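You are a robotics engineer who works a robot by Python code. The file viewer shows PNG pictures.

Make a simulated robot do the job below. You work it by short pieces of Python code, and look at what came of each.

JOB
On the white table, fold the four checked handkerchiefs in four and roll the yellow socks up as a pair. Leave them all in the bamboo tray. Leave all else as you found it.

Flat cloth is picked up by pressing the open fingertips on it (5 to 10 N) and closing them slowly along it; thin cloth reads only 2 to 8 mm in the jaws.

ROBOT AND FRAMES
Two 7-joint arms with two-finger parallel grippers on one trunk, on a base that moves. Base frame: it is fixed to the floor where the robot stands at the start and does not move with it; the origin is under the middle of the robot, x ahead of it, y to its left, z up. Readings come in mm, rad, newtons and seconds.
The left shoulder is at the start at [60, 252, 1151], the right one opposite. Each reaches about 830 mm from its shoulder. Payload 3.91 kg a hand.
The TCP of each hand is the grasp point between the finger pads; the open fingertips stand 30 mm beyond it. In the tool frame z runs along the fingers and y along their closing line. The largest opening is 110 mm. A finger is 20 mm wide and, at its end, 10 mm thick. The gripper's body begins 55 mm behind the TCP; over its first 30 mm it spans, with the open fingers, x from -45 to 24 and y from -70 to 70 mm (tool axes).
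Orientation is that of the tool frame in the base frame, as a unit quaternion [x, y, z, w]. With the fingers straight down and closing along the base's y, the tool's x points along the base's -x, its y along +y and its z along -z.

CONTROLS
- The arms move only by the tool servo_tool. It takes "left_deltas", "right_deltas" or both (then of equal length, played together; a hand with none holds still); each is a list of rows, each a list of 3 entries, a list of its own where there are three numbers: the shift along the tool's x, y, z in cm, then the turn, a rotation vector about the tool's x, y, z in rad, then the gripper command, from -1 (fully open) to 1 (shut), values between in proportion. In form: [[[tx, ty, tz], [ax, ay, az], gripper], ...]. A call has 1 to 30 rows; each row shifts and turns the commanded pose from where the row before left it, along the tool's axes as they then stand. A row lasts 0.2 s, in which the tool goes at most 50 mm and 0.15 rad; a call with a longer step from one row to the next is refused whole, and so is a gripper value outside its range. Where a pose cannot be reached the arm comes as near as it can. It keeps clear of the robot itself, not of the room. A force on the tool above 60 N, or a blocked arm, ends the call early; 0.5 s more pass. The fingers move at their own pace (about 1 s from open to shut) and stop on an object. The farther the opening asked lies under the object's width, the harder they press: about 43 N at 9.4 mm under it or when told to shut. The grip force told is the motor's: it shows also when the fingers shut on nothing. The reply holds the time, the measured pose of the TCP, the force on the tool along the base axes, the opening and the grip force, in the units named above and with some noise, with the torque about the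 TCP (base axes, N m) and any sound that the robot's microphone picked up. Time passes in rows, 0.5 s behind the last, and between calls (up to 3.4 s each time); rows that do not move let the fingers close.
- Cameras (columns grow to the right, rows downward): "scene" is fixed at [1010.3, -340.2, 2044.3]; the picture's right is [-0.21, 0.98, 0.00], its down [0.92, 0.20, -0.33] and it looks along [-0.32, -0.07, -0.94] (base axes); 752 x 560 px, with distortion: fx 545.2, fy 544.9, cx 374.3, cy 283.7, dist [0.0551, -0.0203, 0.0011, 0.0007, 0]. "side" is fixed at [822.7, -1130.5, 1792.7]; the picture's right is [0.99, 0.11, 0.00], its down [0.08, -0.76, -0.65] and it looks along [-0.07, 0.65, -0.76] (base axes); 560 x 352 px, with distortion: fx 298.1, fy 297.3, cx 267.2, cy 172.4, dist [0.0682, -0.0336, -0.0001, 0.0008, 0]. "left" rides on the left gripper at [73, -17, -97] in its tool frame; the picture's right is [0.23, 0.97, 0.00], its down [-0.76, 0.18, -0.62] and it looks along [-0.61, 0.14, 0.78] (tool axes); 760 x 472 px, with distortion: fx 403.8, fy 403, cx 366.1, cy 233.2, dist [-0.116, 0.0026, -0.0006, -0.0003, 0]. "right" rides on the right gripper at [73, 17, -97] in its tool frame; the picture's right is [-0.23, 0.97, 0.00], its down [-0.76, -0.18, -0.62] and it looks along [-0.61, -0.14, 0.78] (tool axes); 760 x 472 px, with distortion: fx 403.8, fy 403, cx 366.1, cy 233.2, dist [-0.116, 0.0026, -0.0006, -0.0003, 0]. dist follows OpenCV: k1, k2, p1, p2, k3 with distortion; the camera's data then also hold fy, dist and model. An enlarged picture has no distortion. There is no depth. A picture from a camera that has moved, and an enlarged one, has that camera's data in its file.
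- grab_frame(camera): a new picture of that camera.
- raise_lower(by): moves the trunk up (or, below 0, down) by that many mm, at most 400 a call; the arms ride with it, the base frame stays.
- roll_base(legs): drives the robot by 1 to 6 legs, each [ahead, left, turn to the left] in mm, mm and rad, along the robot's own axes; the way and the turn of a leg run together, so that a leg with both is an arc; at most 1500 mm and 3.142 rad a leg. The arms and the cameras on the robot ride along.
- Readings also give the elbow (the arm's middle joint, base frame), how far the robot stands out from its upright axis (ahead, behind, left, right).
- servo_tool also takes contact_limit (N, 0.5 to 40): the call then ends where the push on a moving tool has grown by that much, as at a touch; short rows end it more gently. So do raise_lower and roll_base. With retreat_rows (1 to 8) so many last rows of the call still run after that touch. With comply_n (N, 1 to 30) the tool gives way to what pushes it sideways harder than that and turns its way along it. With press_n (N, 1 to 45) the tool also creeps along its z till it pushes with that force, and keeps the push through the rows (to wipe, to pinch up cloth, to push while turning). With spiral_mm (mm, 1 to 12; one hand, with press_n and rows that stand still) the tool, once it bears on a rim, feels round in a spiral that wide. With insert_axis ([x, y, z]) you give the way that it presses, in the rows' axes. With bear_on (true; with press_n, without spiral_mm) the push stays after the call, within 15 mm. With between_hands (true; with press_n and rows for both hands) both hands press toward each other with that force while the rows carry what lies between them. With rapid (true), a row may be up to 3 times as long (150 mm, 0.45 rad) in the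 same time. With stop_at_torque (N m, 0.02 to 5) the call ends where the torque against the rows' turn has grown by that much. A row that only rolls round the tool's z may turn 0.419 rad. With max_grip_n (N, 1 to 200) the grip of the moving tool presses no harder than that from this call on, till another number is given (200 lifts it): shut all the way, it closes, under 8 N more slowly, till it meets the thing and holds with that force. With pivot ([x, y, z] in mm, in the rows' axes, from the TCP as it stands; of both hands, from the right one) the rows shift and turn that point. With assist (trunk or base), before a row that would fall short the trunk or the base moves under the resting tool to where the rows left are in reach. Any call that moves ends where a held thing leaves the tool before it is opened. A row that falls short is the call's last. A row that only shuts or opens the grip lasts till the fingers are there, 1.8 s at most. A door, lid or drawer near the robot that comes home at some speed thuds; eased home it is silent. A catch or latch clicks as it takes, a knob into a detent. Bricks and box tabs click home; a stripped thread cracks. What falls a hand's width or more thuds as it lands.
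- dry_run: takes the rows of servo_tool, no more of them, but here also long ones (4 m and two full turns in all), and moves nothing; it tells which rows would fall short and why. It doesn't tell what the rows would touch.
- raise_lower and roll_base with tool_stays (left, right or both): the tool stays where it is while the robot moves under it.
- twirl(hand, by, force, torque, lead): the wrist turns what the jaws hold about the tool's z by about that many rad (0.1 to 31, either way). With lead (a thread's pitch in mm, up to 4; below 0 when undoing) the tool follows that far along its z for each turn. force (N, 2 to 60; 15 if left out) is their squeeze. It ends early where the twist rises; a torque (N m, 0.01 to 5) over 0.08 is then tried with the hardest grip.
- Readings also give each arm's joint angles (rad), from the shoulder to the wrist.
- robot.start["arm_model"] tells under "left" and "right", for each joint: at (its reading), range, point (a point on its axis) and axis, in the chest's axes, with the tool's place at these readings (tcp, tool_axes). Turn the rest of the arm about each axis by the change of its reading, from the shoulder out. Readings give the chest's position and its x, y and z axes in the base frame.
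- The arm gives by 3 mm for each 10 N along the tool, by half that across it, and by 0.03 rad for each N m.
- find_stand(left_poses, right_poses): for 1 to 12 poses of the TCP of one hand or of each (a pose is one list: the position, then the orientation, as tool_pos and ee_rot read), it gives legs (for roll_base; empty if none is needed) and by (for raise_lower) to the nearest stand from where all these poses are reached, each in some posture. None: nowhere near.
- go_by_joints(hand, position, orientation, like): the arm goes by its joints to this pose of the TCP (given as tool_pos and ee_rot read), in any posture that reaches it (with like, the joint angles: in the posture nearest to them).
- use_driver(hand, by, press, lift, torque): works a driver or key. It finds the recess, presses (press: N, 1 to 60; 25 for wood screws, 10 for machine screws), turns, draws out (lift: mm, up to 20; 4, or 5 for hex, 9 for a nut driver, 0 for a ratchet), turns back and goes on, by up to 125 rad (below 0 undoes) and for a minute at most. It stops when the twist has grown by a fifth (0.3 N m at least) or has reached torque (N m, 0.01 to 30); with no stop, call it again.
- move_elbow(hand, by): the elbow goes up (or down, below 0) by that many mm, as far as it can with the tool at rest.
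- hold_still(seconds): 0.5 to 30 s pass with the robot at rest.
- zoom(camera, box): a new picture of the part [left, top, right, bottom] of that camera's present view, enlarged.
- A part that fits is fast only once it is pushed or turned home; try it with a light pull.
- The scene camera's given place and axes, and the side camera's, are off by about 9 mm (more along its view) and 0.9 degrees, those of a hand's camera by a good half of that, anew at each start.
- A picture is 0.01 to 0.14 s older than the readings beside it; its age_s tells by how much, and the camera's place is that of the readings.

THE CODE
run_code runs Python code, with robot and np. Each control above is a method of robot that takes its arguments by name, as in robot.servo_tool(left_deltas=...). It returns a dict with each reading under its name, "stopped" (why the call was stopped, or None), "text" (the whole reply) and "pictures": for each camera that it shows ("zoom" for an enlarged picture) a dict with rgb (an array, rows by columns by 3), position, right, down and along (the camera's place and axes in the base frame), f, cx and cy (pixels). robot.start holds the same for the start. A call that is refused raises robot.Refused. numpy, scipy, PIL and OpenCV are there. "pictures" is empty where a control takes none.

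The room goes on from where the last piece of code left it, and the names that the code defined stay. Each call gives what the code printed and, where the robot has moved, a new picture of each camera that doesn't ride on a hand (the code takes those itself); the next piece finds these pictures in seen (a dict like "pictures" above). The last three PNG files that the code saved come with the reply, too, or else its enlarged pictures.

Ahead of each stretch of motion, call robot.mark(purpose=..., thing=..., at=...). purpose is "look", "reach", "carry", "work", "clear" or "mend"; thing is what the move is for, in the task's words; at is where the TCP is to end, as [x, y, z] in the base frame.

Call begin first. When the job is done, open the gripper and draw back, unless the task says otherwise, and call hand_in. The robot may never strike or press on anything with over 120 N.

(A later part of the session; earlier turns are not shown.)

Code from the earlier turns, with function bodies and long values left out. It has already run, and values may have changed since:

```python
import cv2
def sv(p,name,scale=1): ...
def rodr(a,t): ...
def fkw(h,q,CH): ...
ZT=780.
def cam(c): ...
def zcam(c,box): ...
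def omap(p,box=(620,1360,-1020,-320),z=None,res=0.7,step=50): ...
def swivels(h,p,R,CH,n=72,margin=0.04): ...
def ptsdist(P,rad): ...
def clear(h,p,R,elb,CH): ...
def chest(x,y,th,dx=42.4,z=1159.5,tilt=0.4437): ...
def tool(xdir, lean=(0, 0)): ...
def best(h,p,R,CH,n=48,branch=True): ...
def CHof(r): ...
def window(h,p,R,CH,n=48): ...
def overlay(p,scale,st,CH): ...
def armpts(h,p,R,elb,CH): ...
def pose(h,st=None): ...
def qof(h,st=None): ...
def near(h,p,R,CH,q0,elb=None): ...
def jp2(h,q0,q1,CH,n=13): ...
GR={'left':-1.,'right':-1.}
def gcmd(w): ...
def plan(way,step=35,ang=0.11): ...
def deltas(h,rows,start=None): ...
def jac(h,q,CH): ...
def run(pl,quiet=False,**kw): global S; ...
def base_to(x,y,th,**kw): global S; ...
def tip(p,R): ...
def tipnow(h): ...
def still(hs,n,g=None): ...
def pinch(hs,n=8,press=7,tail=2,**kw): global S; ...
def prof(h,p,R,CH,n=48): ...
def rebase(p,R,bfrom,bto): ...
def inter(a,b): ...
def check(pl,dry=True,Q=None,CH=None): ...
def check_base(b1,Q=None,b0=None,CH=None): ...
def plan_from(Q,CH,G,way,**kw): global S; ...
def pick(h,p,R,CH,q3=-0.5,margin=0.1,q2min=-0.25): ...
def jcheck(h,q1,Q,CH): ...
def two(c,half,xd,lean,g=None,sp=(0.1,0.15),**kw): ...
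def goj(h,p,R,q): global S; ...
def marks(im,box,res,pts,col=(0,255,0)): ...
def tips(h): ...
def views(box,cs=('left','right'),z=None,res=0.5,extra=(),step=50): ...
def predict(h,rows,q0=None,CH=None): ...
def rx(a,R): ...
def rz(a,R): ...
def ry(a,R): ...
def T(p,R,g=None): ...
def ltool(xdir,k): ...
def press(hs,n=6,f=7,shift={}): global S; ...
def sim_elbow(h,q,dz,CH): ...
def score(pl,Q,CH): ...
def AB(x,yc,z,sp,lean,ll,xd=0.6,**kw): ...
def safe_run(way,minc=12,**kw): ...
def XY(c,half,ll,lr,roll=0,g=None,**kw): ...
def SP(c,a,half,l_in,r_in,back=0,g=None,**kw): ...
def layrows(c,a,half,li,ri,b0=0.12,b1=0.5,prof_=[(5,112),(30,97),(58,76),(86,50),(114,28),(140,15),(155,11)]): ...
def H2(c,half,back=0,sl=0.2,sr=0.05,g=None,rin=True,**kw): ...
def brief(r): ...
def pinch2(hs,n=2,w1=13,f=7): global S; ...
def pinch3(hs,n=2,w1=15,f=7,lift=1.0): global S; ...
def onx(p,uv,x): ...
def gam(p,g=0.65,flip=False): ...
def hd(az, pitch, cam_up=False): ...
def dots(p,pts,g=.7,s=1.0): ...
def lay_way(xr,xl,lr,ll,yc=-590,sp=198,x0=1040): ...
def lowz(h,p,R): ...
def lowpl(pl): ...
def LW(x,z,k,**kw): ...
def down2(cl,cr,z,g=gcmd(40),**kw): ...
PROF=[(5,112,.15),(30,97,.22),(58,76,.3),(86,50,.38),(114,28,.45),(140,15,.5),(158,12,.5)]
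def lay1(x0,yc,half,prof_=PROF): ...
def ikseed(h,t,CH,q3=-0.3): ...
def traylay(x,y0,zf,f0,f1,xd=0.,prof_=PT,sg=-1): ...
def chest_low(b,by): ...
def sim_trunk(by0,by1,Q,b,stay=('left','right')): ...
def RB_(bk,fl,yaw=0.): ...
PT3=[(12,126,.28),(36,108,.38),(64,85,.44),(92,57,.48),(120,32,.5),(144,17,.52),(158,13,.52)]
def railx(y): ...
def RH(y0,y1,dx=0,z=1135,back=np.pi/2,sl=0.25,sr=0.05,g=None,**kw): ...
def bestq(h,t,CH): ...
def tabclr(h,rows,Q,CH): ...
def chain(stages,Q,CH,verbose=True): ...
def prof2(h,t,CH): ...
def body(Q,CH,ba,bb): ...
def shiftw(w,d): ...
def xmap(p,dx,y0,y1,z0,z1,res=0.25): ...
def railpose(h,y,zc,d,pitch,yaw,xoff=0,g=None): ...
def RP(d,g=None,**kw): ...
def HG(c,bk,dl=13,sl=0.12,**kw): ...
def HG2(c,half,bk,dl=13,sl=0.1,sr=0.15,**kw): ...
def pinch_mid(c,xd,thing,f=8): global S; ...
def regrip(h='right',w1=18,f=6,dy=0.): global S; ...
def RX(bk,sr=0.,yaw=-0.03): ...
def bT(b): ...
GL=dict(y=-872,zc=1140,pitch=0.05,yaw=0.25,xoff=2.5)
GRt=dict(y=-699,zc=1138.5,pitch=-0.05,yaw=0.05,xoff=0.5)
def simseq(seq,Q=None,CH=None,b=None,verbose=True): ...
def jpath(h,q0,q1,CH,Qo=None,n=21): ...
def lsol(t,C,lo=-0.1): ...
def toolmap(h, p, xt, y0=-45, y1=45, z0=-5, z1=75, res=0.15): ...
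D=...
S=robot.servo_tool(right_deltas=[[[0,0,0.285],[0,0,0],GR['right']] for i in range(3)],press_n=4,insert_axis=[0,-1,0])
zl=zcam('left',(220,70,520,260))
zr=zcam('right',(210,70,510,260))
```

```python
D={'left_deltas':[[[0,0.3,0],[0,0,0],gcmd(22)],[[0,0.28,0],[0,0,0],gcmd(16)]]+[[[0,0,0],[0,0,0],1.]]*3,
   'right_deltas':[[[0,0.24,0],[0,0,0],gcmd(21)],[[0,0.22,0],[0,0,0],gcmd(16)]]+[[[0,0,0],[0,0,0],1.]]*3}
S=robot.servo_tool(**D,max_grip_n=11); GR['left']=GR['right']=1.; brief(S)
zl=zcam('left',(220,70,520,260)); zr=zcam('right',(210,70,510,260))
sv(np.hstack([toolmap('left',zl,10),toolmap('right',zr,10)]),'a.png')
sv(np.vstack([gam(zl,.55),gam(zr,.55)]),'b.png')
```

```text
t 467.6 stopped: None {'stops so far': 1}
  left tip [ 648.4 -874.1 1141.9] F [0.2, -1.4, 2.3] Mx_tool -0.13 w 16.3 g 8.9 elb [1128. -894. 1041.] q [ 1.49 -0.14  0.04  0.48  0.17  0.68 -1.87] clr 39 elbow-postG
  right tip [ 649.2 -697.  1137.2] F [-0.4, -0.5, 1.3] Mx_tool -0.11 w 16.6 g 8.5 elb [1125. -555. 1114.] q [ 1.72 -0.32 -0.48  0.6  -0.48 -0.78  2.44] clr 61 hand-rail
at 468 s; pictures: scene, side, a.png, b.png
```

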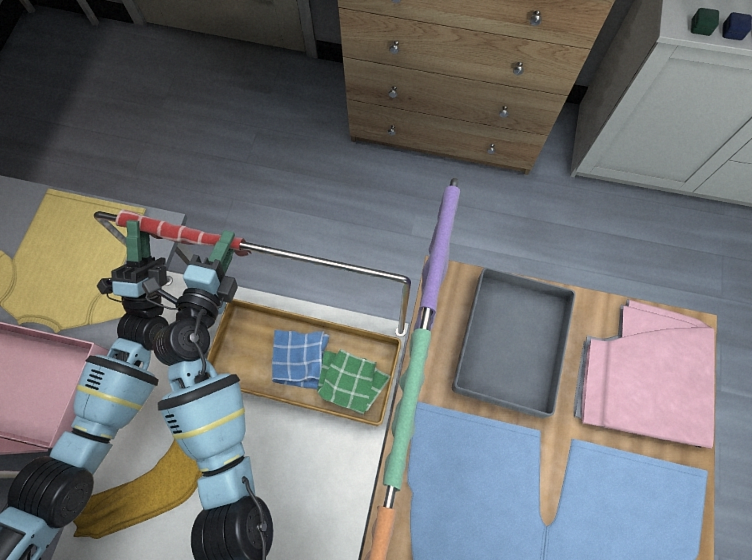

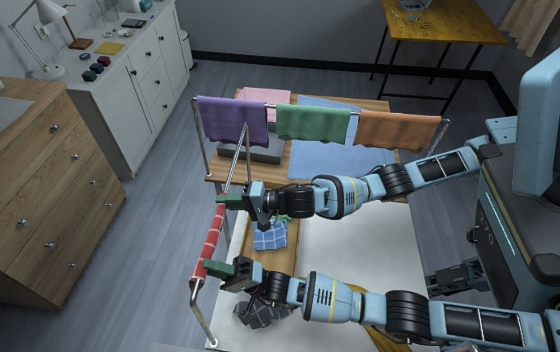

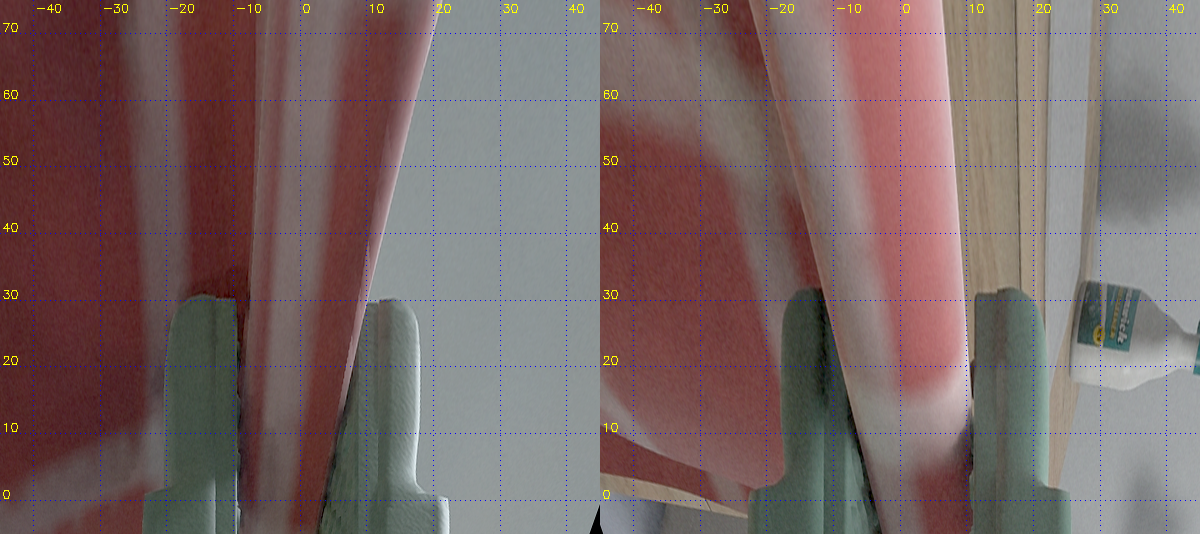

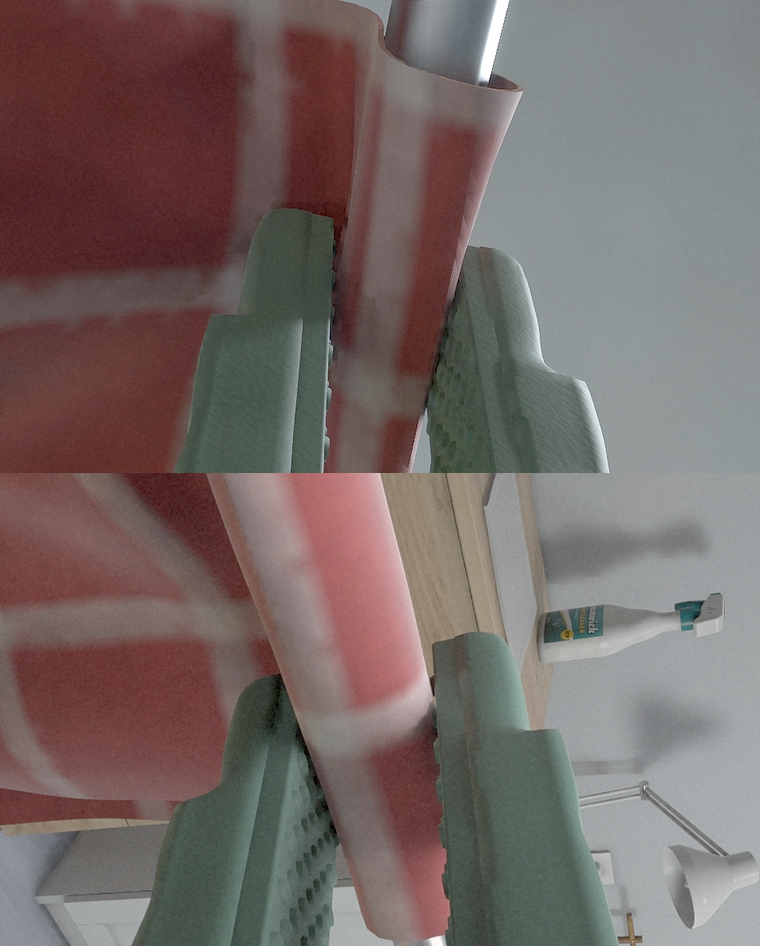

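```python
D={'left_deltas':[[[0,0,-0.29],[0,0,0],1.]]*8,'right_deltas':[[[0,0,-0.32],[0,0,0],1.]]*8}
S=robot.servo_tool(**D,max_grip_n=11); brief(S)
zl=zcam('left',(220,70,520,260)); zr=zcam('right',(210,70,510,260))
sv(np.vstack([gam(zl,.55),gam(zr,.55)]),'b.png')
```

```text
t 469.5 stopped: None {'stops so far': 1}
  left tip [ 666.  -871.4 1127. ] F [-0.4, 0.3, -0.1] Mx_tool -0.07 w 7.8 g 11.3 elb [1148. -889. 1002.] q [ 1.36 -0.16  0.04  0.69  0.16  0.59 -1.9 ] clr 48 elbow-postG
  right tip [ 673.7 -697.3 1142.4] F [0.1, -0.7, 0.1] Mx_tool -0.07 w 7.8 g 9.9 elb [1131. -546. 1079.] q [ 1.61 -0.29 -0.48  0.86 -0.46 -0.91  2.35] clr 71 upper-railW
at 470 s; pictures: scene, side, b.png
```

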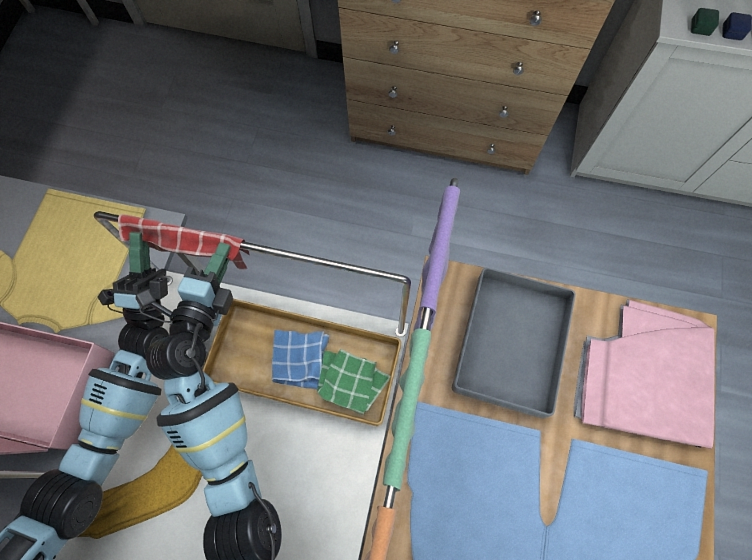

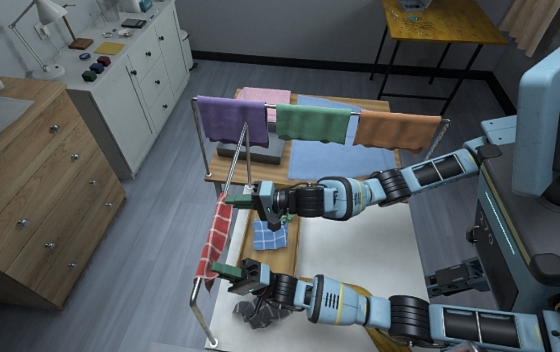

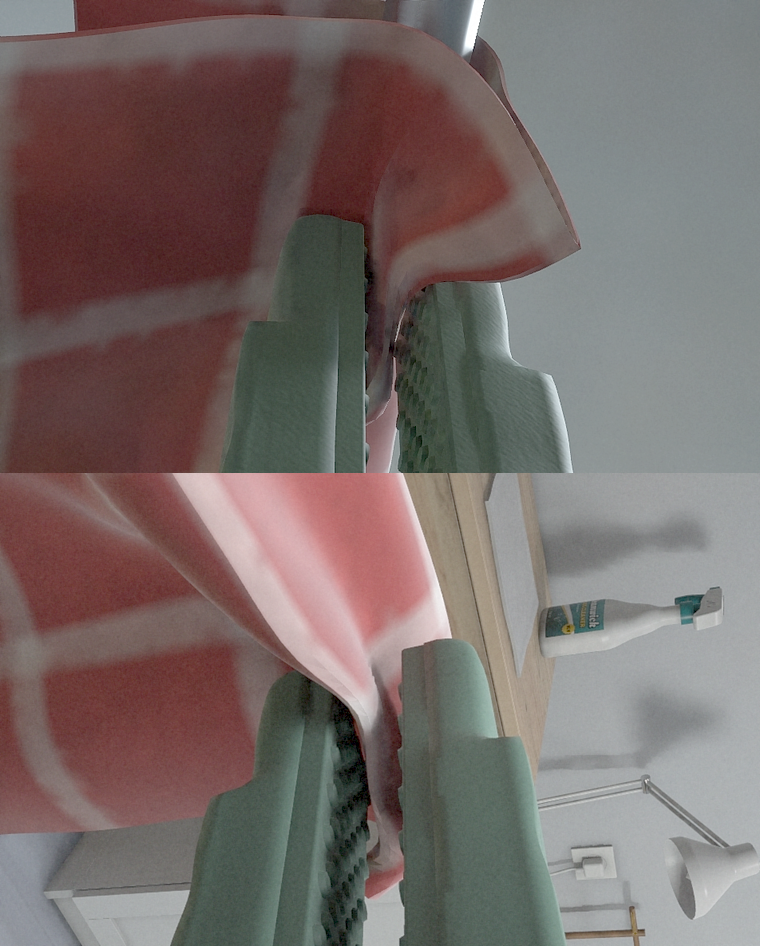

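```python
D={h+'_deltas':[[[0,0,-0.1],[0,0,0],1.]]*4 for h in ['left','right']}
S=robot.servo_tool(**D,max_grip_n=200); brief(S)
zl=zcam('left',(220,70,520,260)); zr=zcam('right',(210,70,510,260))
sv(np.vstack([gam(zl,.55),gam(zr,.55)]),'b.png')
sv(gam(zcam('scene',(100,200,260,300))),'a.png')
```

```text
t 471.6 stopped: None {'stops so far': 1}
  left tip [ 669.  -871.6 1124.7] F [-0.7, 0.2, -0.3] Mx_tool -0.10 w 7.8 g 10.9 elb [1151. -889.  997.] q [ 1.34 -0.16  0.04  0.72  0.16  0.59 -1.9 ] clr 48 elbow-postG
  right tip [ 678.  -698.1 1143.2] F [0.1, -0.8, 0.0] Mx_tool -0.09 w 7.8 g 10.3 elb [1130. -541. 1076.] q [ 1.6  -0.27 -0.52  0.9  -0.43 -0.94  2.36] clr 70 upper-railW
at 472 s; pictures: scene, side, b.png, a.png
```

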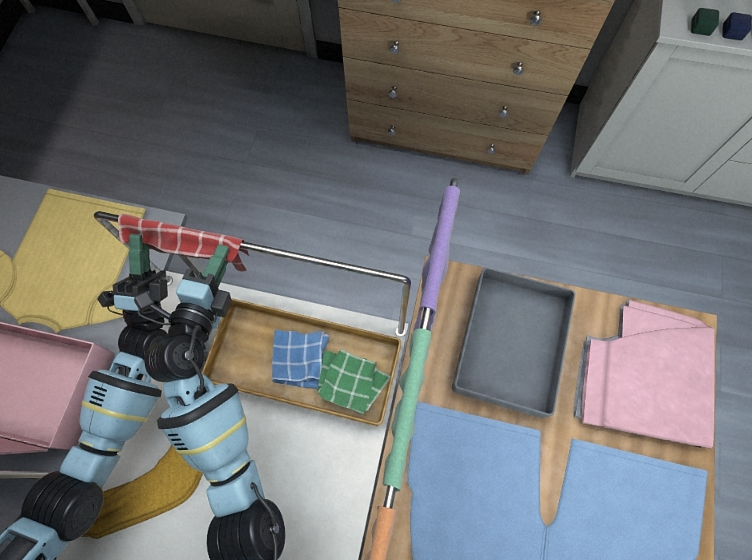

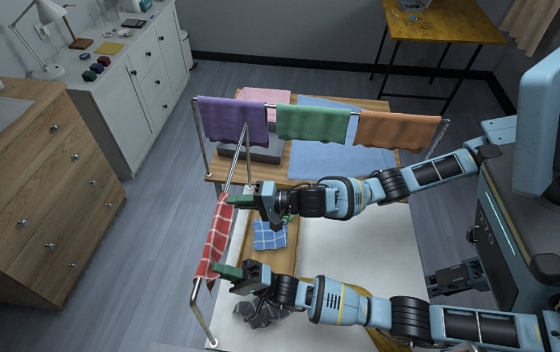

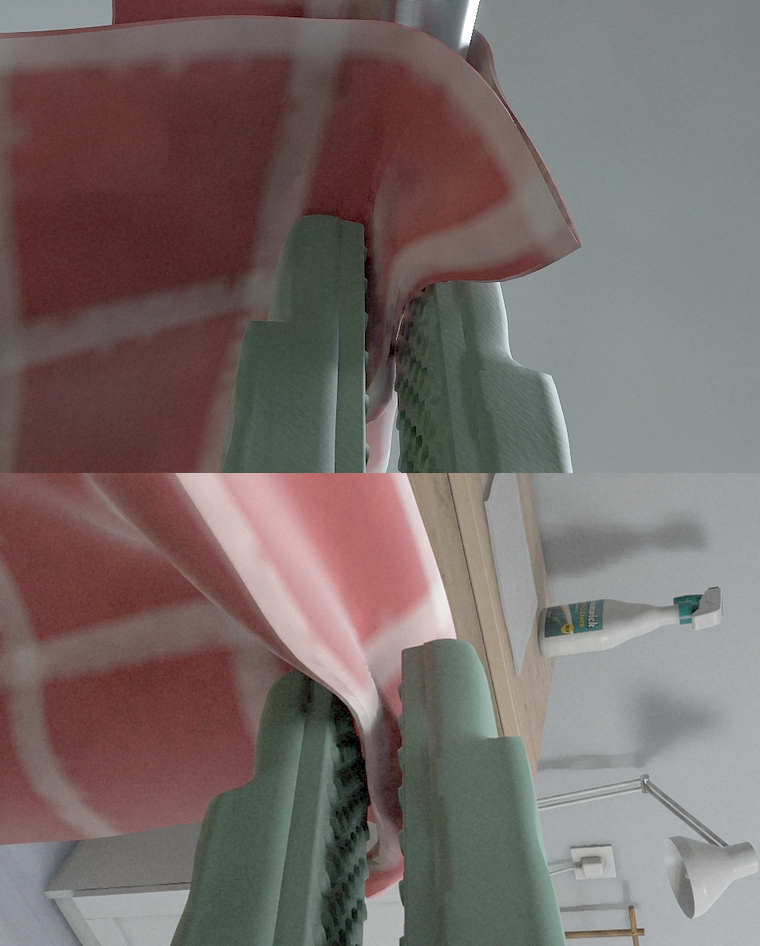

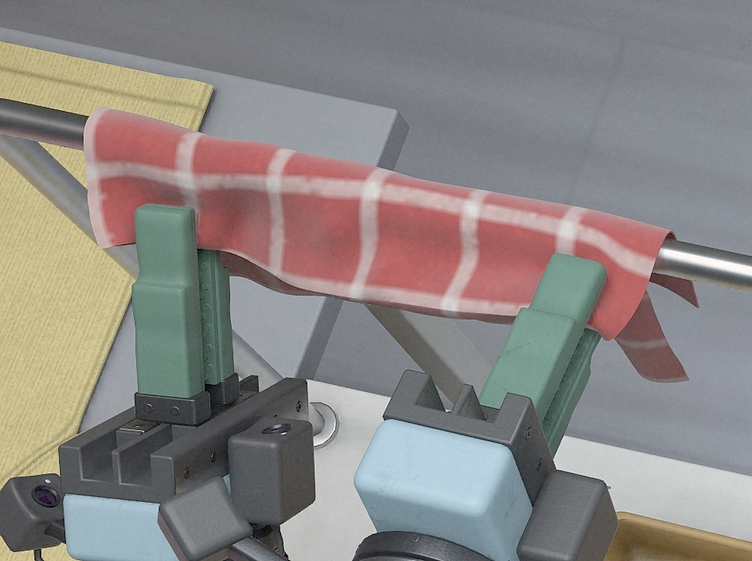

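```python
D={'left_deltas':[[[0,0,-0.01],[0,0,0],gcmd(3.6)]]*2+[[[0,0,-0.01],[0,0,0],1.]]*3}
S=robot.servo_tool(**D,max_grip_n=200); brief(S)
zl=zcam('left',(220,70,520,260))
sv(gam(zl,.55),'b.png')
```

```text
t 472.7 stopped: None {'stops so far': 1}
  left tip [ 669.  -871.7 1124.6] F [-0.7, 0.2, -0.3] Mx_tool -0.11 w 1.9 g 43.3 elb [1151. -889.  997.] q [ 1.34 -0.16  0.04  0.72  0.16  0.59 -1.9 ] clr 48 elbow-postG
  right tip [ 677.8 -697.8 1143. ] F [0.2, -0.9, 0.1] Mx_tool -0.07 w 7.8 g 10.4 elb [1130. -541. 1076.] q [ 1.6  -0.27 -0.52  0.9  -0.43 -0.94  2.36] clr 70 upper-railW
at 473 s; pictures: scene, side, b.png
```

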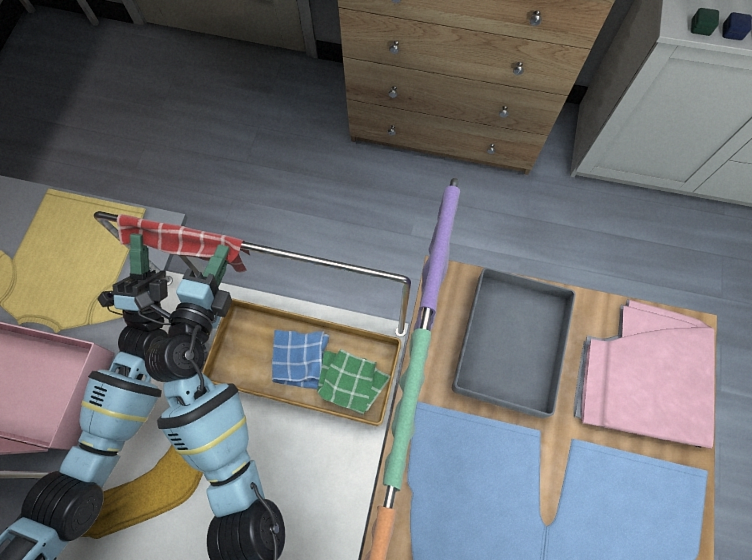

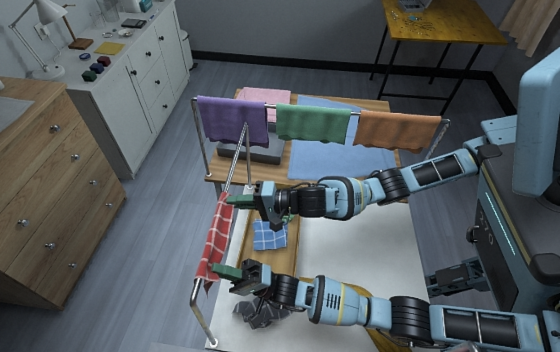

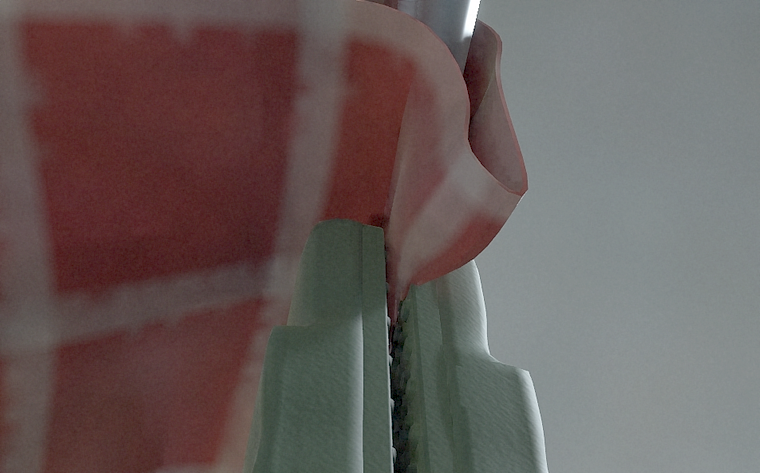

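```python
D={'right_deltas':[[[0,0,-0.01],[0,0,0],gcmd(3.6)]]*2+[[[0,0,-0.01],[0,0,0],1.]]*3}
S=robot.servo_tool(**D,max_grip_n=200); brief(S)
zr=zcam('right',(210,70,510,260))
sv(gam(zr,.55),'b.png')
sv(gam(zcam('scene',(100,200,260,300))),'a.png')
```

```text
t 475.3 stopped: None {'stops so far': 1}
  left tip [ 669.  -871.7 1124.6] F [-0.7, 0.3, -0.2] Mx_tool -0.10 w 1.9 g 42.7 elb [1151. -889.  997.] q [ 1.34 -0.16  0.04  0.72  0.16  0.59 -1.9 ] clr 48 elbow-postG
  right tip [ 677.8 -697.9 1143. ] F [0.3, -0.8, 0.1] Mx_tool -0.08 w 1.9 g 43.3 elb [1130. -541. 1076.] q [ 1.6  -0.27 -0.52  0.9  -0.43 -0.94  2.36] clr 70 upper-railW
at 475 s; pictures: scene, side, b.png, a.png
```

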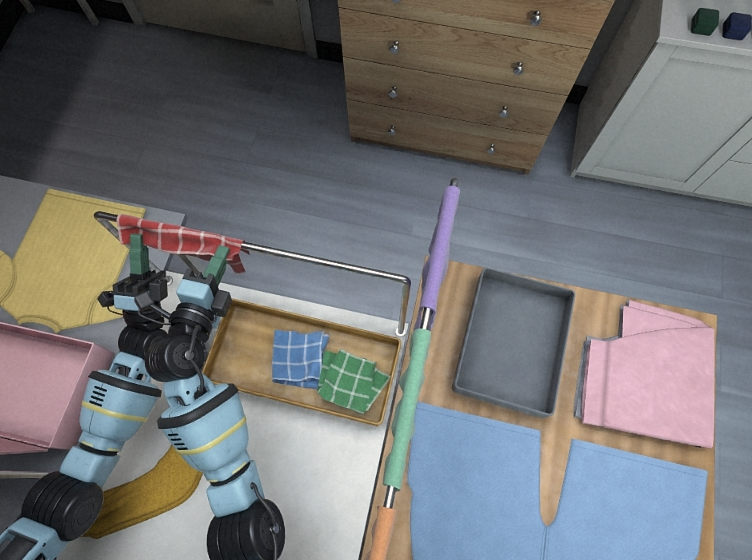

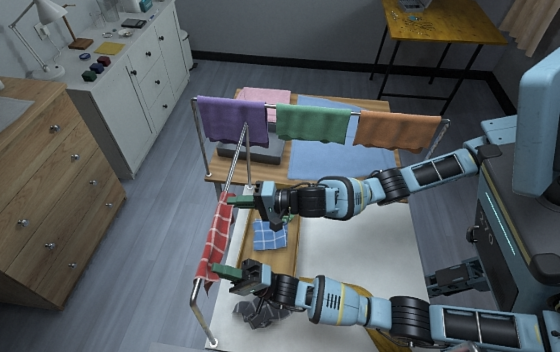

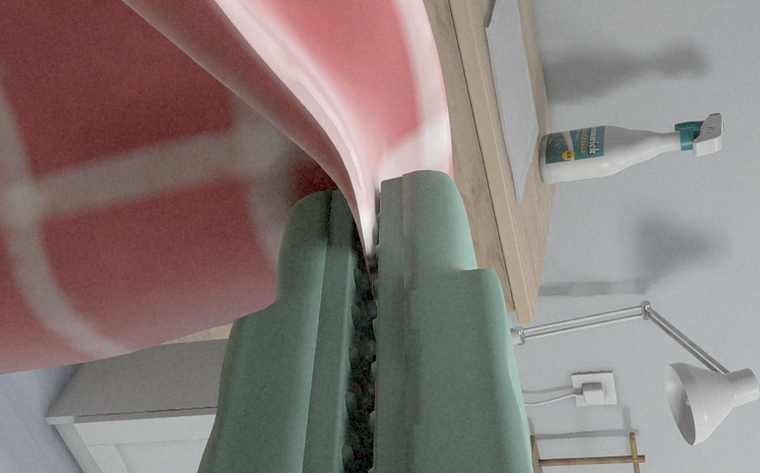

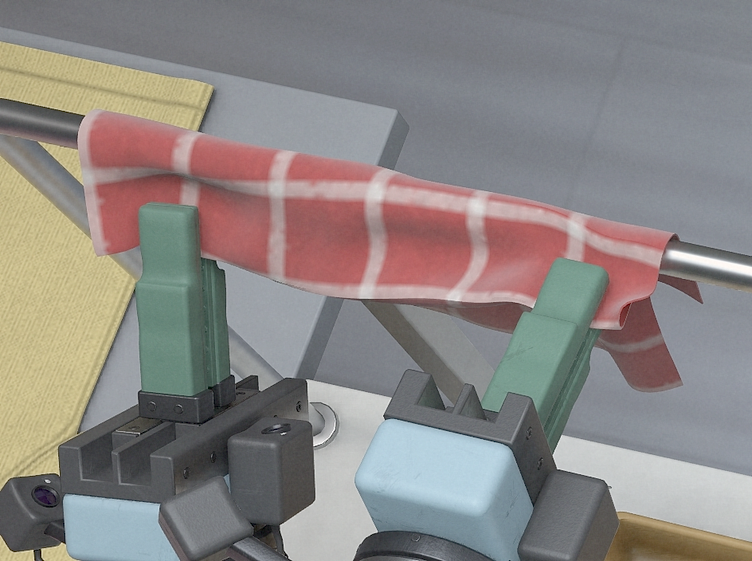

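```python
GL2=dict(GL); GR2=dict(GRt)
def RH2(x,yc,z,pl_,pr_,sl=-0.02,sr=0.02,half=87,**kw):
    out={}
    for h,pt,yw,sg in (('left',pl_,sl,-1),('right',pr_,sr,1)):
        R=rodr(np.array([0,1.,0]),np.pi/2+pt)@tool(-np.pi/2-0.03,(0,yw))
        cr=np.array([x+sg*half*0.03,yc+sg*half,z])   # crease point, 20 mm inside the tips
        out[h]=T(cr+20*R[:,2],R)
    return dict(**out,**kw)
for h in ['left','right']: p,R=pose(h); print(h,'crease',(p+10*R[:,2]).round(1))
pull=[RH2(725,-755,1142,0.45,-0.15,sl=-0.06,step=14)]
for b3 in [(1610,-745,3.045)]:
    Q,C,bb=simseq([('pull',pull),('base',b3)])
    print({h:(fkw(h,Q[h],C)[0]).round() for h in Q})
    down=[RH2(900,-660,1100,-0.35,-0.4,sl=0.03),RH2(925,-600,1020,-0.9,-0.9,sl=.08,sr=0),H2((935,-572,925),(0,87),back=0.15,sl=.08,sr=.0)]
    lay=[H2((935+d,-572,ZT+z),(0,87),back=bk,sl=.08,sr=.0,step=18) for d,z,bk in PROF]
    Q2,_,_=simseq([('down',down),('lay',lay)],Q,C,bb); print(Q2)
```

```text
left crease [ 684.9 -870.2 1112.7]
right crease [ 697.3 -698.4 1147.1]
pull     | l clr 60 elbow-postG tab 117 err 0 q6min 0.08 q4 0.87-1.25 end q3 0.09 q5 0.87 q7 -2.78 | r clr 68 upper-railW tab 184 err 0 q6min -1.00 q4 0.97-1.22 end q3 -0.54 q5 -0.42 q7 2.30 | apart 28 n 5
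base [1610.   -745.      3.04] {'left': '76 fore-postG tip [ 817. -825. 1151.]', 'right': '68 upper-railW tip [ 837. -650. 1139.]'}
{'left': array([ 844., -826., 1138.]), 'right': array([ 866., -654., 1143.])}
down     | l clr 18 fore-postG tab 144 err 96 q6min 0.10 q4 0.38-1.49 end q3 -0.80 q5 2.81 q7 -2.96 | r clr 35 elbow-towel tab 146 err 0 q6min -1.77 q4 0.79-1.54 end q3 -0.35 q5 0.34 q7 1.70 | apart 28 n 19
lay      | l clr -37 fore-railG tab 158 err 1217 q6min -1.97 q4 0.06-0.11 end q3 1.11 q5 2.81 q7 -2.94 | r clr 26 elbow-postW tab 70 err 0 q6min -1.77 q4 0.80-1.89 end q3 -0.33 q5 0.23 q7 1.88 | apart 45 n 25
{'left': array([-1.12,  2.54,  1.11,  0.11,  2.81, -1.95, -2.94]), 'right': array([ 0.7 ,  0.27, -0.33,  1.89,  0.23, -1.58,  1.88])}
at 475 s; pictures: none, as the robot has not moved
```

```python
b3=(1610,-748,3.045)
Q1,C1,bb=simseq([('base',b3)])
for h in ['left','right']: p,R,_=fkw(h,Q1[h],C1); print(h,'crease',(p+10*R[:,2]).round(1),R[:,2].round(2))
for yw in (0.0,0.05,0.1,0.15,0.2,0.25):
    w=[RH2(850,-720,1125,0.25,-0.35,sl=yw,sr=0.08),RH2(880,-680,1100,-0.3,-0.55,sl=0.12,sr=0.05)]
    pl=plan_from(Q1,C1,None,w); o=predict('left',pl['left'],Q1['left'],C1)
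    print(yw,[k[0][[2,4,5]].round(1).tolist() for k in o],max(k[3] for k in o).round())
```

```text
base [1610.   -748.      3.04] {'left': '37 fore-postG tip [ 779. -852. 1124.]', 'right': '70 upper-railW tip [ 804. -681. 1143.]'}
left crease [ 795.1 -852.4 1111.9] [-0.8 -0.   0.6]
right crease [ 823.5 -683.3 1147.6] [-0.97  0.12 -0.21]
0.0 [[0.1, 0.2, 0.4], [0.1, 0.3, 0.2], [0.1, 1.0, 0.2], [0.1, 1.0, 0.2], [0.1, 1.0, 0.2], [0.1, 1.0, 0.1], [0.1, 1.0, 0.1], [-0.1, -0.4, -0.8], [-0.1, -0.4, -1.0], [-0.1, -0.4, -1.1]] 62.0
0.05 [[0.1, 0.2, 0.3], [0.1, 0.1, 0.1], [0.2, 0.8, 0.1], [0.1, 1.0, 0.1], [0.2, 1.0, 0.1], [0.2, 1.0, 0.0], [0.2, 1.0, 0.0], [-0.1, -0.4, -0.8], [-0.1, -0.4, -1.0], [-0.1, -0.4, -1.1]] 62.0
0.1 [[0.1, 0.2, 0.3], [0.1, 0.1, 0.1], [0.2, -0.1, 0.0], [-0.0, -0.5, -0.3], [-0.1, -0.4, -0.4], [-0.1, -0.4, -0.6], [-0.1, -0.4, -0.7], [-0.1, -0.4, -0.8], [-0.1, -0.4, -1.0], [-0.1, -0.4, -1.1]] 31.0
0.15 [[0.0, 0.2, 0.3], [0.1, 0.1, 0.1], [0.1, -0.1, -0.1], [-0.0, -0.3, -0.3], [-0.0, -0.3, -0.4], [-0.1, -0.3, -0.6], [-0.1, -0.3, -0.7], [-0.1, -0.3, -0.8], [-0.1, -0.4, -1.0], [-0.1, -0.4, -1.1]] 0.0
0.2 [[0.0, 0.2, 0.3], [0.0, 0.2, 0.1], [0.0, 0.1, -0.1], [0.0, 0.1, -0.3], [0.1, -0.0, -0.5], [0.1, -0.2, -0.6], [-0.1, -0.3, -0.7], [-0.1, -0.3, -0.8], [-0.1, -0.3, -0.9], [-0.1, -0.4, -1.1]] 37.0
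0.25 [[0.0, 0.2, 0.4], [0.0, 0.2, 0.2], [-0.0, 0.2, 0.0], [-0.0, 0.1, -0.2], [-0.0, 0.1, -0.3], [0.0, 0.0, -0.5], [0.1, -0.1, -0.6], [0.1, -0.2, -0.8], [-0.1, -0.3, -0.8], [-0.1, -0.3, -0.9], [-0.1, -0.4, -1.1]] 33.0
at 475 s; pictures: none, as the robot has not moved
```

```python
robot.mark(purpose='carry',thing='red checked handkerchief',at=[1108,-485,818])
r=base_to(1610,-742,3.045)
Q1={h:qof(h) for h in ['left','right']}; C1=CHof(S)
for h in ['left','right']: p,R=pose(h); print(h,'crease',(p+10*R[:,2]).round(1),R[:,2].round(2))
for yw in (0.13,0.16,0.19):
    w=[RH2(850,-720,1125,0.25,-0.35,sl=yw,sr=0.08),RH2(880,-680,1100,-0.3,-0.55,sl=0.12,sr=0.05)]
    pl=plan(w); o=predict('left',pl['left'])
    print(yw,[k[0][[2,4,5]].round(1).tolist() for k in o],max(k[3] for k in o).round()); check(pl)
sv(gam(zcam('side',(170,190,330,340))),'a.png',1.5)
```

```text
base [1608.8, -743.6, 3.049]
t 477.4 stopped: None {'stops so far': 1}
  left tip [ 778.5 -846.5 1124.4] F [-0.8, 0.4, -0.4] Mx_tool -0.11 w 1.9 g 42.5 elb [1257. -909.  998.] q [ 1.34 -0.16  0.04  0.72  0.16  0.59 -1.9 ] clr 43 fore-postG
  right tip [ 803.4 -675.2 1142.6] F [0.1, -0.8, 0.2] Mx_tool -0.04 w 1.9 g 43.0 elb [1268. -560. 1076.] q [ 1.6  -0.27 -0.52  0.9  -0.43 -0.94  2.36] clr 146 elbow-towel
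left crease [ 794.5 -846.4 1112.4] [-0.8 -0.   0.6]
right crease [ 822.8 -677.5 1146.8] [-0.97  0.12 -0.21]
0.13 [[0.1, 0.2, 0.3], [0.1, 0.1, 0.1], [0.1, -0.2, -0.1], [-0.0, -0.3, -0.3], [-0.0, -0.3, -0.4], [-0.1, -0.3, -0.6], [-0.1, -0.3, -0.7], [-0.1, -0.3, -0.8], [-0.1, -0.3, -1.0], [-0.1, -0.3, -1.1]] 0.0
left 10 rows; min clear 54 fore-postG @0; max err 0; end q [ 1.19 -0.32 -0.11  1.52 -0.34 -1.07 -1.45] elb [1299. -859.  967.]
right 10 rows; min clear 88 elbow-towel @9; max err 0; end q [ 1.44 -0.09 -0.41  1.33 -0.05 -1.36  1.97] elb [1280. -499. 1023.]
  arms apart 35 @4
dry: every row is in reach
0.16 [[0.0, 0.2, 0.3], [0.1, 0.2, 0.1], [0.1, 0.1, -0.1], [0.0, -0.1, -0.3], [-0.0, -0.2, -0.4], [-0.0, -0.3, -0.6], [-0.1, -0.3, -0.7], [-0.1, -0.3, -0.8], [-0.1, -0.3, -1.0], [-0.1, -0.3, -1.1]] 0.0
left 10 rows; min clear 52 fore-postG @0; max err 0; end q [ 1.19 -0.32 -0.11  1.52 -0.34 -1.07 -1.45] elb [1299. -859.  967.]
right 10 rows; min clear 88 elbow-towel @9; max err 0; end q [ 1.44 -0.09 -0.41  1.33 -0.05 -1.36  1.97] elb [1280. -499. 1023.]
  arms apart 37 @5
dry: every row is in reach
0.19 [[0.0, 0.2, 0.3], [0.0, 0.2, 0.1], [0.1, 0.1, -0.1], [0.0, 0.0, -0.3], [-0.0, -0.1, -0.4], [-0.0, -0.2, -0.6], [-0.1, -0.3, -0.7], [-0.1, -0.3, -0.8], [-0.1, -0.3, -1.0], [-0.1, -0.3, -1.1]] 0.0
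left 10 rows; min clear 50 fore-postG @0; max err 0; end q [ 1.19 -0.32 -0.11  1.52 -0.34 -1.07 -1.45] elb [1299. -859.  967.]
right 10 rows; min clear 88 elbow-towel @9; max err 0; end q [ 1.44 -0.09 -0.41  1.33 -0.05 -1.36  1.97] elb [1280. -499. 1023.]
  arms apart 39 @6
dry: every row is in reach
at 479 s; pictures: scene, side, a.png
```

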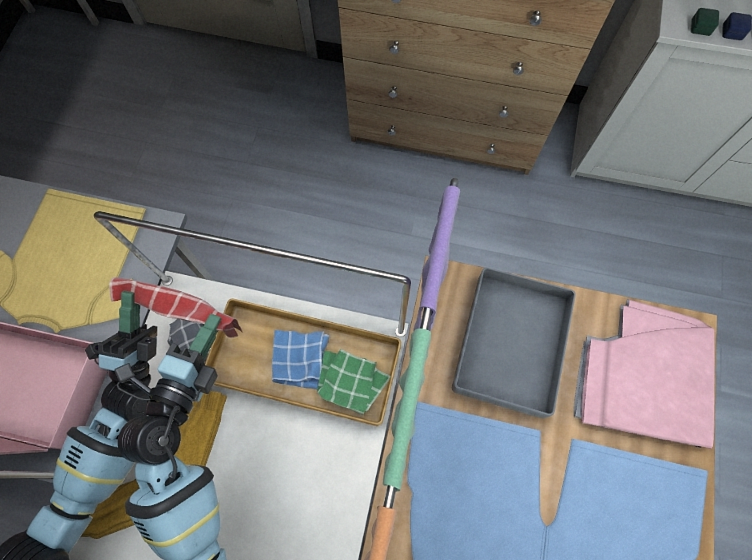

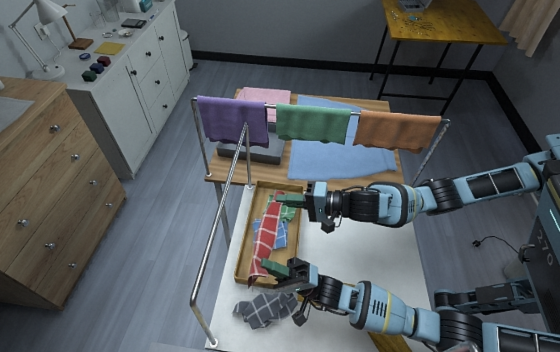

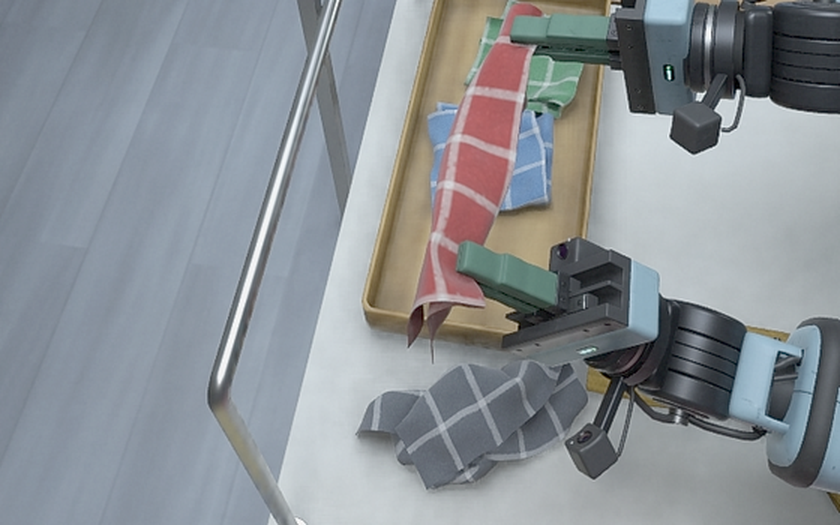

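```python
X0=940; YC=-572
down=[RH2(850,-720,1125,0.25,-0.35,sl=0.16,sr=0.08),RH2(885,-675,1100,-0.3,-0.55,sl=0.12,sr=0.05),RH2(925,-610,1030,-0.9,-0.95,sl=.09,sr=0.02),H2((X0,YC,935),(0,87),back=0.2,sl=.08,sr=.02)]
lay=[H2((X0+d,YC,ZT+z),(0,87),back=bk,sl=.08,sr=.02,step=18) for d,z,bk in PROF]
Q2,_,_=simseq([('down',down),('lay',lay)])
pl=plan(down); check(pl)
```

```text
down     | l clr 52 fore-postG tab 100 err 0 q6min -1.67 q4 0.58-1.54 end q3 -0.31 q5 0.15 q7 -1.01 | r clr 42 elbow-towel tab 172 err 0 q6min -1.82 q4 0.95-1.38 end q3 -0.28 q5 0.24 q7 1.70 | apart 37 n 21
lay      | l clr 136 elbow-postG tab 57 err 0 q6min -1.68 q4 0.42-1.60 end q3 -0.74 q5 -0.14 q7 -0.76 | r clr 38 elbow-postW tab 65 err 0 q6min -1.81 q4 0.88-1.91 end q3 -0.29 q5 0.15 q7 1.83 | apart 48 n 18
left 21 rows; min clear 52 fore-postG @0; max err 0; end q [ 1.66 -0.35 -0.31  0.58  0.15 -1.62 -1.01] elb [1242. -836. 1098.]
right 21 rows; min clear 43 elbow-towel @20; max err 0; end q [ 1.51  0.03 -0.28  0.95  0.24 -1.82  1.7 ] elb [1271. -456. 1044.]
  arms apart 37 @5
dry: every row is in reach
at 480 s; pictures: scene, side
```

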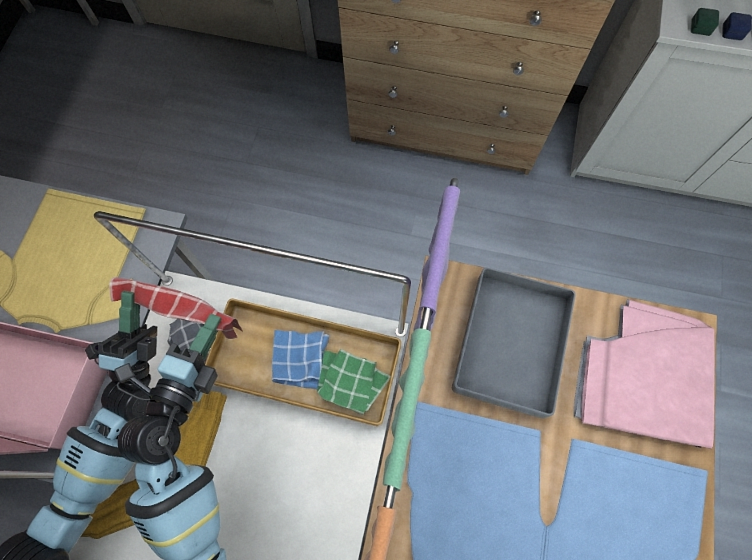

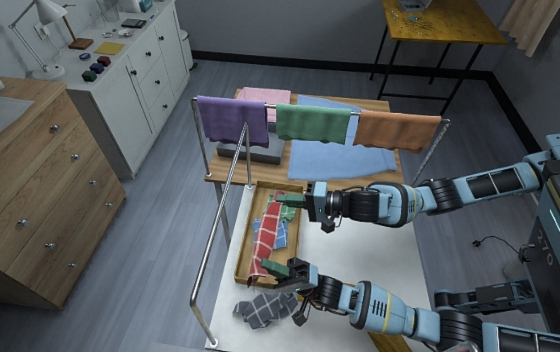

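```python
X0=942; YC=-590
down=[RH2(850,-720,1125,0.25,-0.35,sl=0.16,sr=0.08),RH2(885,-680,1100,-0.3,-0.55,sl=0.12,sr=0.06),RH2(925,-625,1030,-0.9,-0.95,sl=.1,sr=0.04),H2((X0,YC,925),(0,87),back=0.2,sl=.09,sr=.04)]
lay=[H2((X0+d,YC,ZT+z),(0,87),back=bk,sl=.09,sr=.04,step=18) for d,z,bk in PROF]
robot.mark(purpose='carry',thing='red checked handkerchief',at=[float(v) for v in lay[-1]['right'][0]])
pl=plan(down); check(pl)
r=safe_run(down,minc=30)
pz=zcam('side',(260,170,380,290)); sv(gam(pz),'a.png',1.5)
sv(np.vstack([gam(cam('left')),gam(cam('right'))]),'b.png')
pl=plan(lay); check(pl)
```

```text
left 21 rows; min clear 52 fore-postG @0; max err 0; end q [ 1.56 -0.35 -0.19  0.73  0.02 -1.68 -1.08] elb [1249. -840. 1069.]
right 21 rows; min clear 55 elbow-towel @20; max err 0; end q [ 1.49 -0.01 -0.3   0.96  0.21 -1.82  1.73] elb [1273. -468. 1037.]
  arms apart 37 @5
dry: every row is in reach
clear/err {'left': (52, 0), 'right': (55, 0)}
t 485.0 stopped: None {'stops so far': 1}
  left tip [ 942.2 -676.6  925.4] F [-0.3, 0.1, 0.0] Mx_tool 0.01 w 1.9 g 42.8 elb [1240. -860. 1071.] q [ 1.58 -0.27 -0.42  0.73  0.27 -1.67 -0.99] clr 118 elbow-postG
  right tip [ 942.7 -502.8  925.7] F [0.0, -0.6, 0.4] Mx_tool -0.05 w 1.9 g 43.0 elb [1274. -471. 1036.] q [ 1.49 -0.02 -0.28  0.96  0.19 -1.82  1.72] clr 58 elbow-towel
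left 17 rows; min clear 120 elbow-postG @0; max err 0; end q [ 0.84 -0.08 -0.76  1.66 -0.08 -1.63 -0.74] elb [1381. -927.  878.]
right 17 rows; min clear 54 elbow-postW @6; max err 0; end q [ 0.66  0.16 -0.32  1.91  0.08 -1.62  1.84] elb [1475. -432.  857.]
  arms apart 47 @6
dry: every row is in reach
at 486 s; pictures: scene, side, a.png, b.png
```

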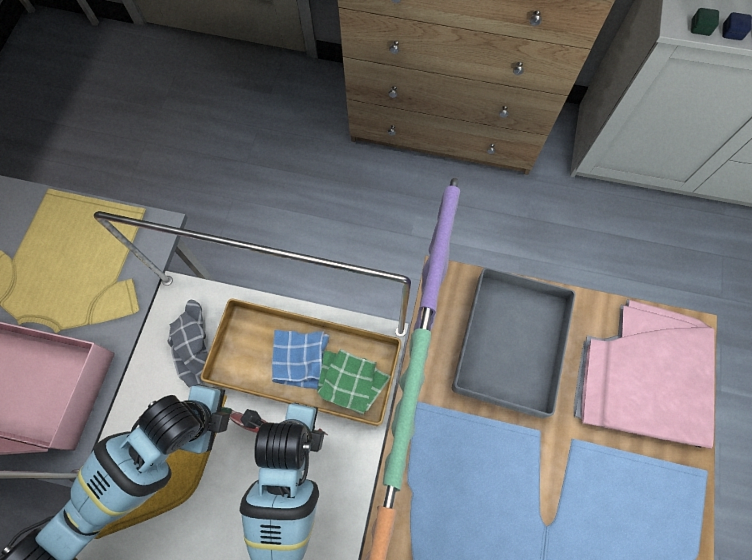

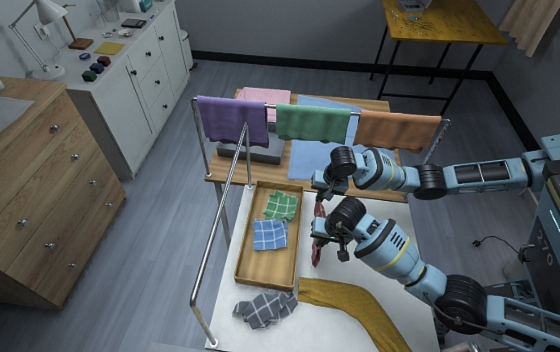

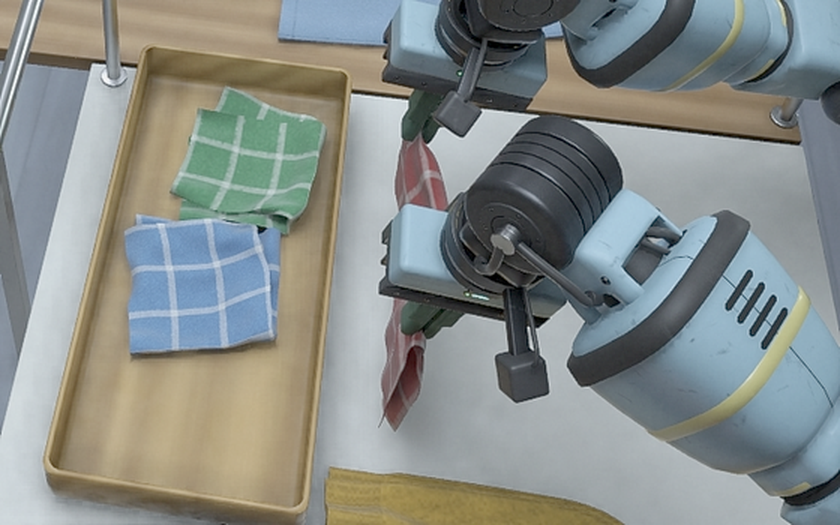

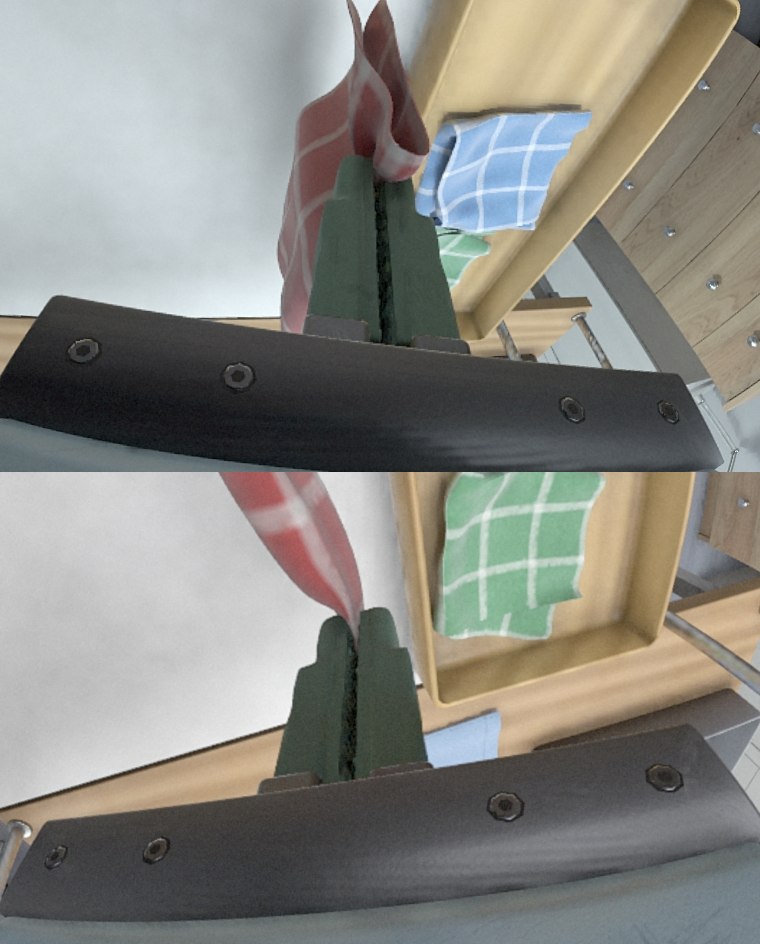

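```python
lay=[H2((X0+d,YC,ZT+z),(0,87),back=bk,sl=.09,sr=.04,step=17) for d,z,bk in PT3]
pl=plan(lay); check(pl); print(lowpl(pl))
robot.mark(purpose='work',thing='red checked handkerchief',at=[float(v) for v in lay[-1]['right'][0]])
r=safe_run(lay,minc=30)
pz=zcam('side',(280,190,400,300)); sv(gam(pz),'a.png',1.5)
pc=zcam('scene',(190,390,380,530)); sv(omap(pc,(900,1180,-760,-420),res=0.4),'c.png')
sv(np.vstack([gam(cam('left')),gam(cam('right'))]),'b.png')
```

```text
left 16 rows; min clear 118 elbow-postG @0; max err 0; end q [ 0.84 -0.07 -0.78  1.68 -0.09 -1.62 -0.72] elb [1381. -930.  877.]
right 16 rows; min clear 52 elbow-postW @4; max err 0; end q [ 0.65  0.17 -0.32  1.93  0.07 -1.61  1.85] elb [1478. -431.  856.]
  arms apart 47 @6
dry: every row is in reach
{'left': 50, 'right': 51}
clear/err {'left': (118, 0), 'right': (52, 0)}
t 489.5 stopped: None {'stops so far': 1}
  left tip [1100.5 -677.6  793.2] F [-0.2, 0.1, -0.3] Mx_tool 0.00 w 1.9 g 43.3 elb [1380. -930.  878.] q [ 0.84 -0.07 -0.78  1.67 -0.08 -1.63 -0.72] clr 178 fore-postG
  right tip [1099.9 -502.8  792.7] F [0.2, -0.5, 0.2] Mx_tool -0.04 w 1.9 g 42.4 elb [1477. -426.  857.] q [ 0.66  0.18 -0.34  1.92  0.08 -1.6   1.86] clr 60 fore-postW
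at 490 s; pictures: scene, side, a.png, c.png, b.png
```

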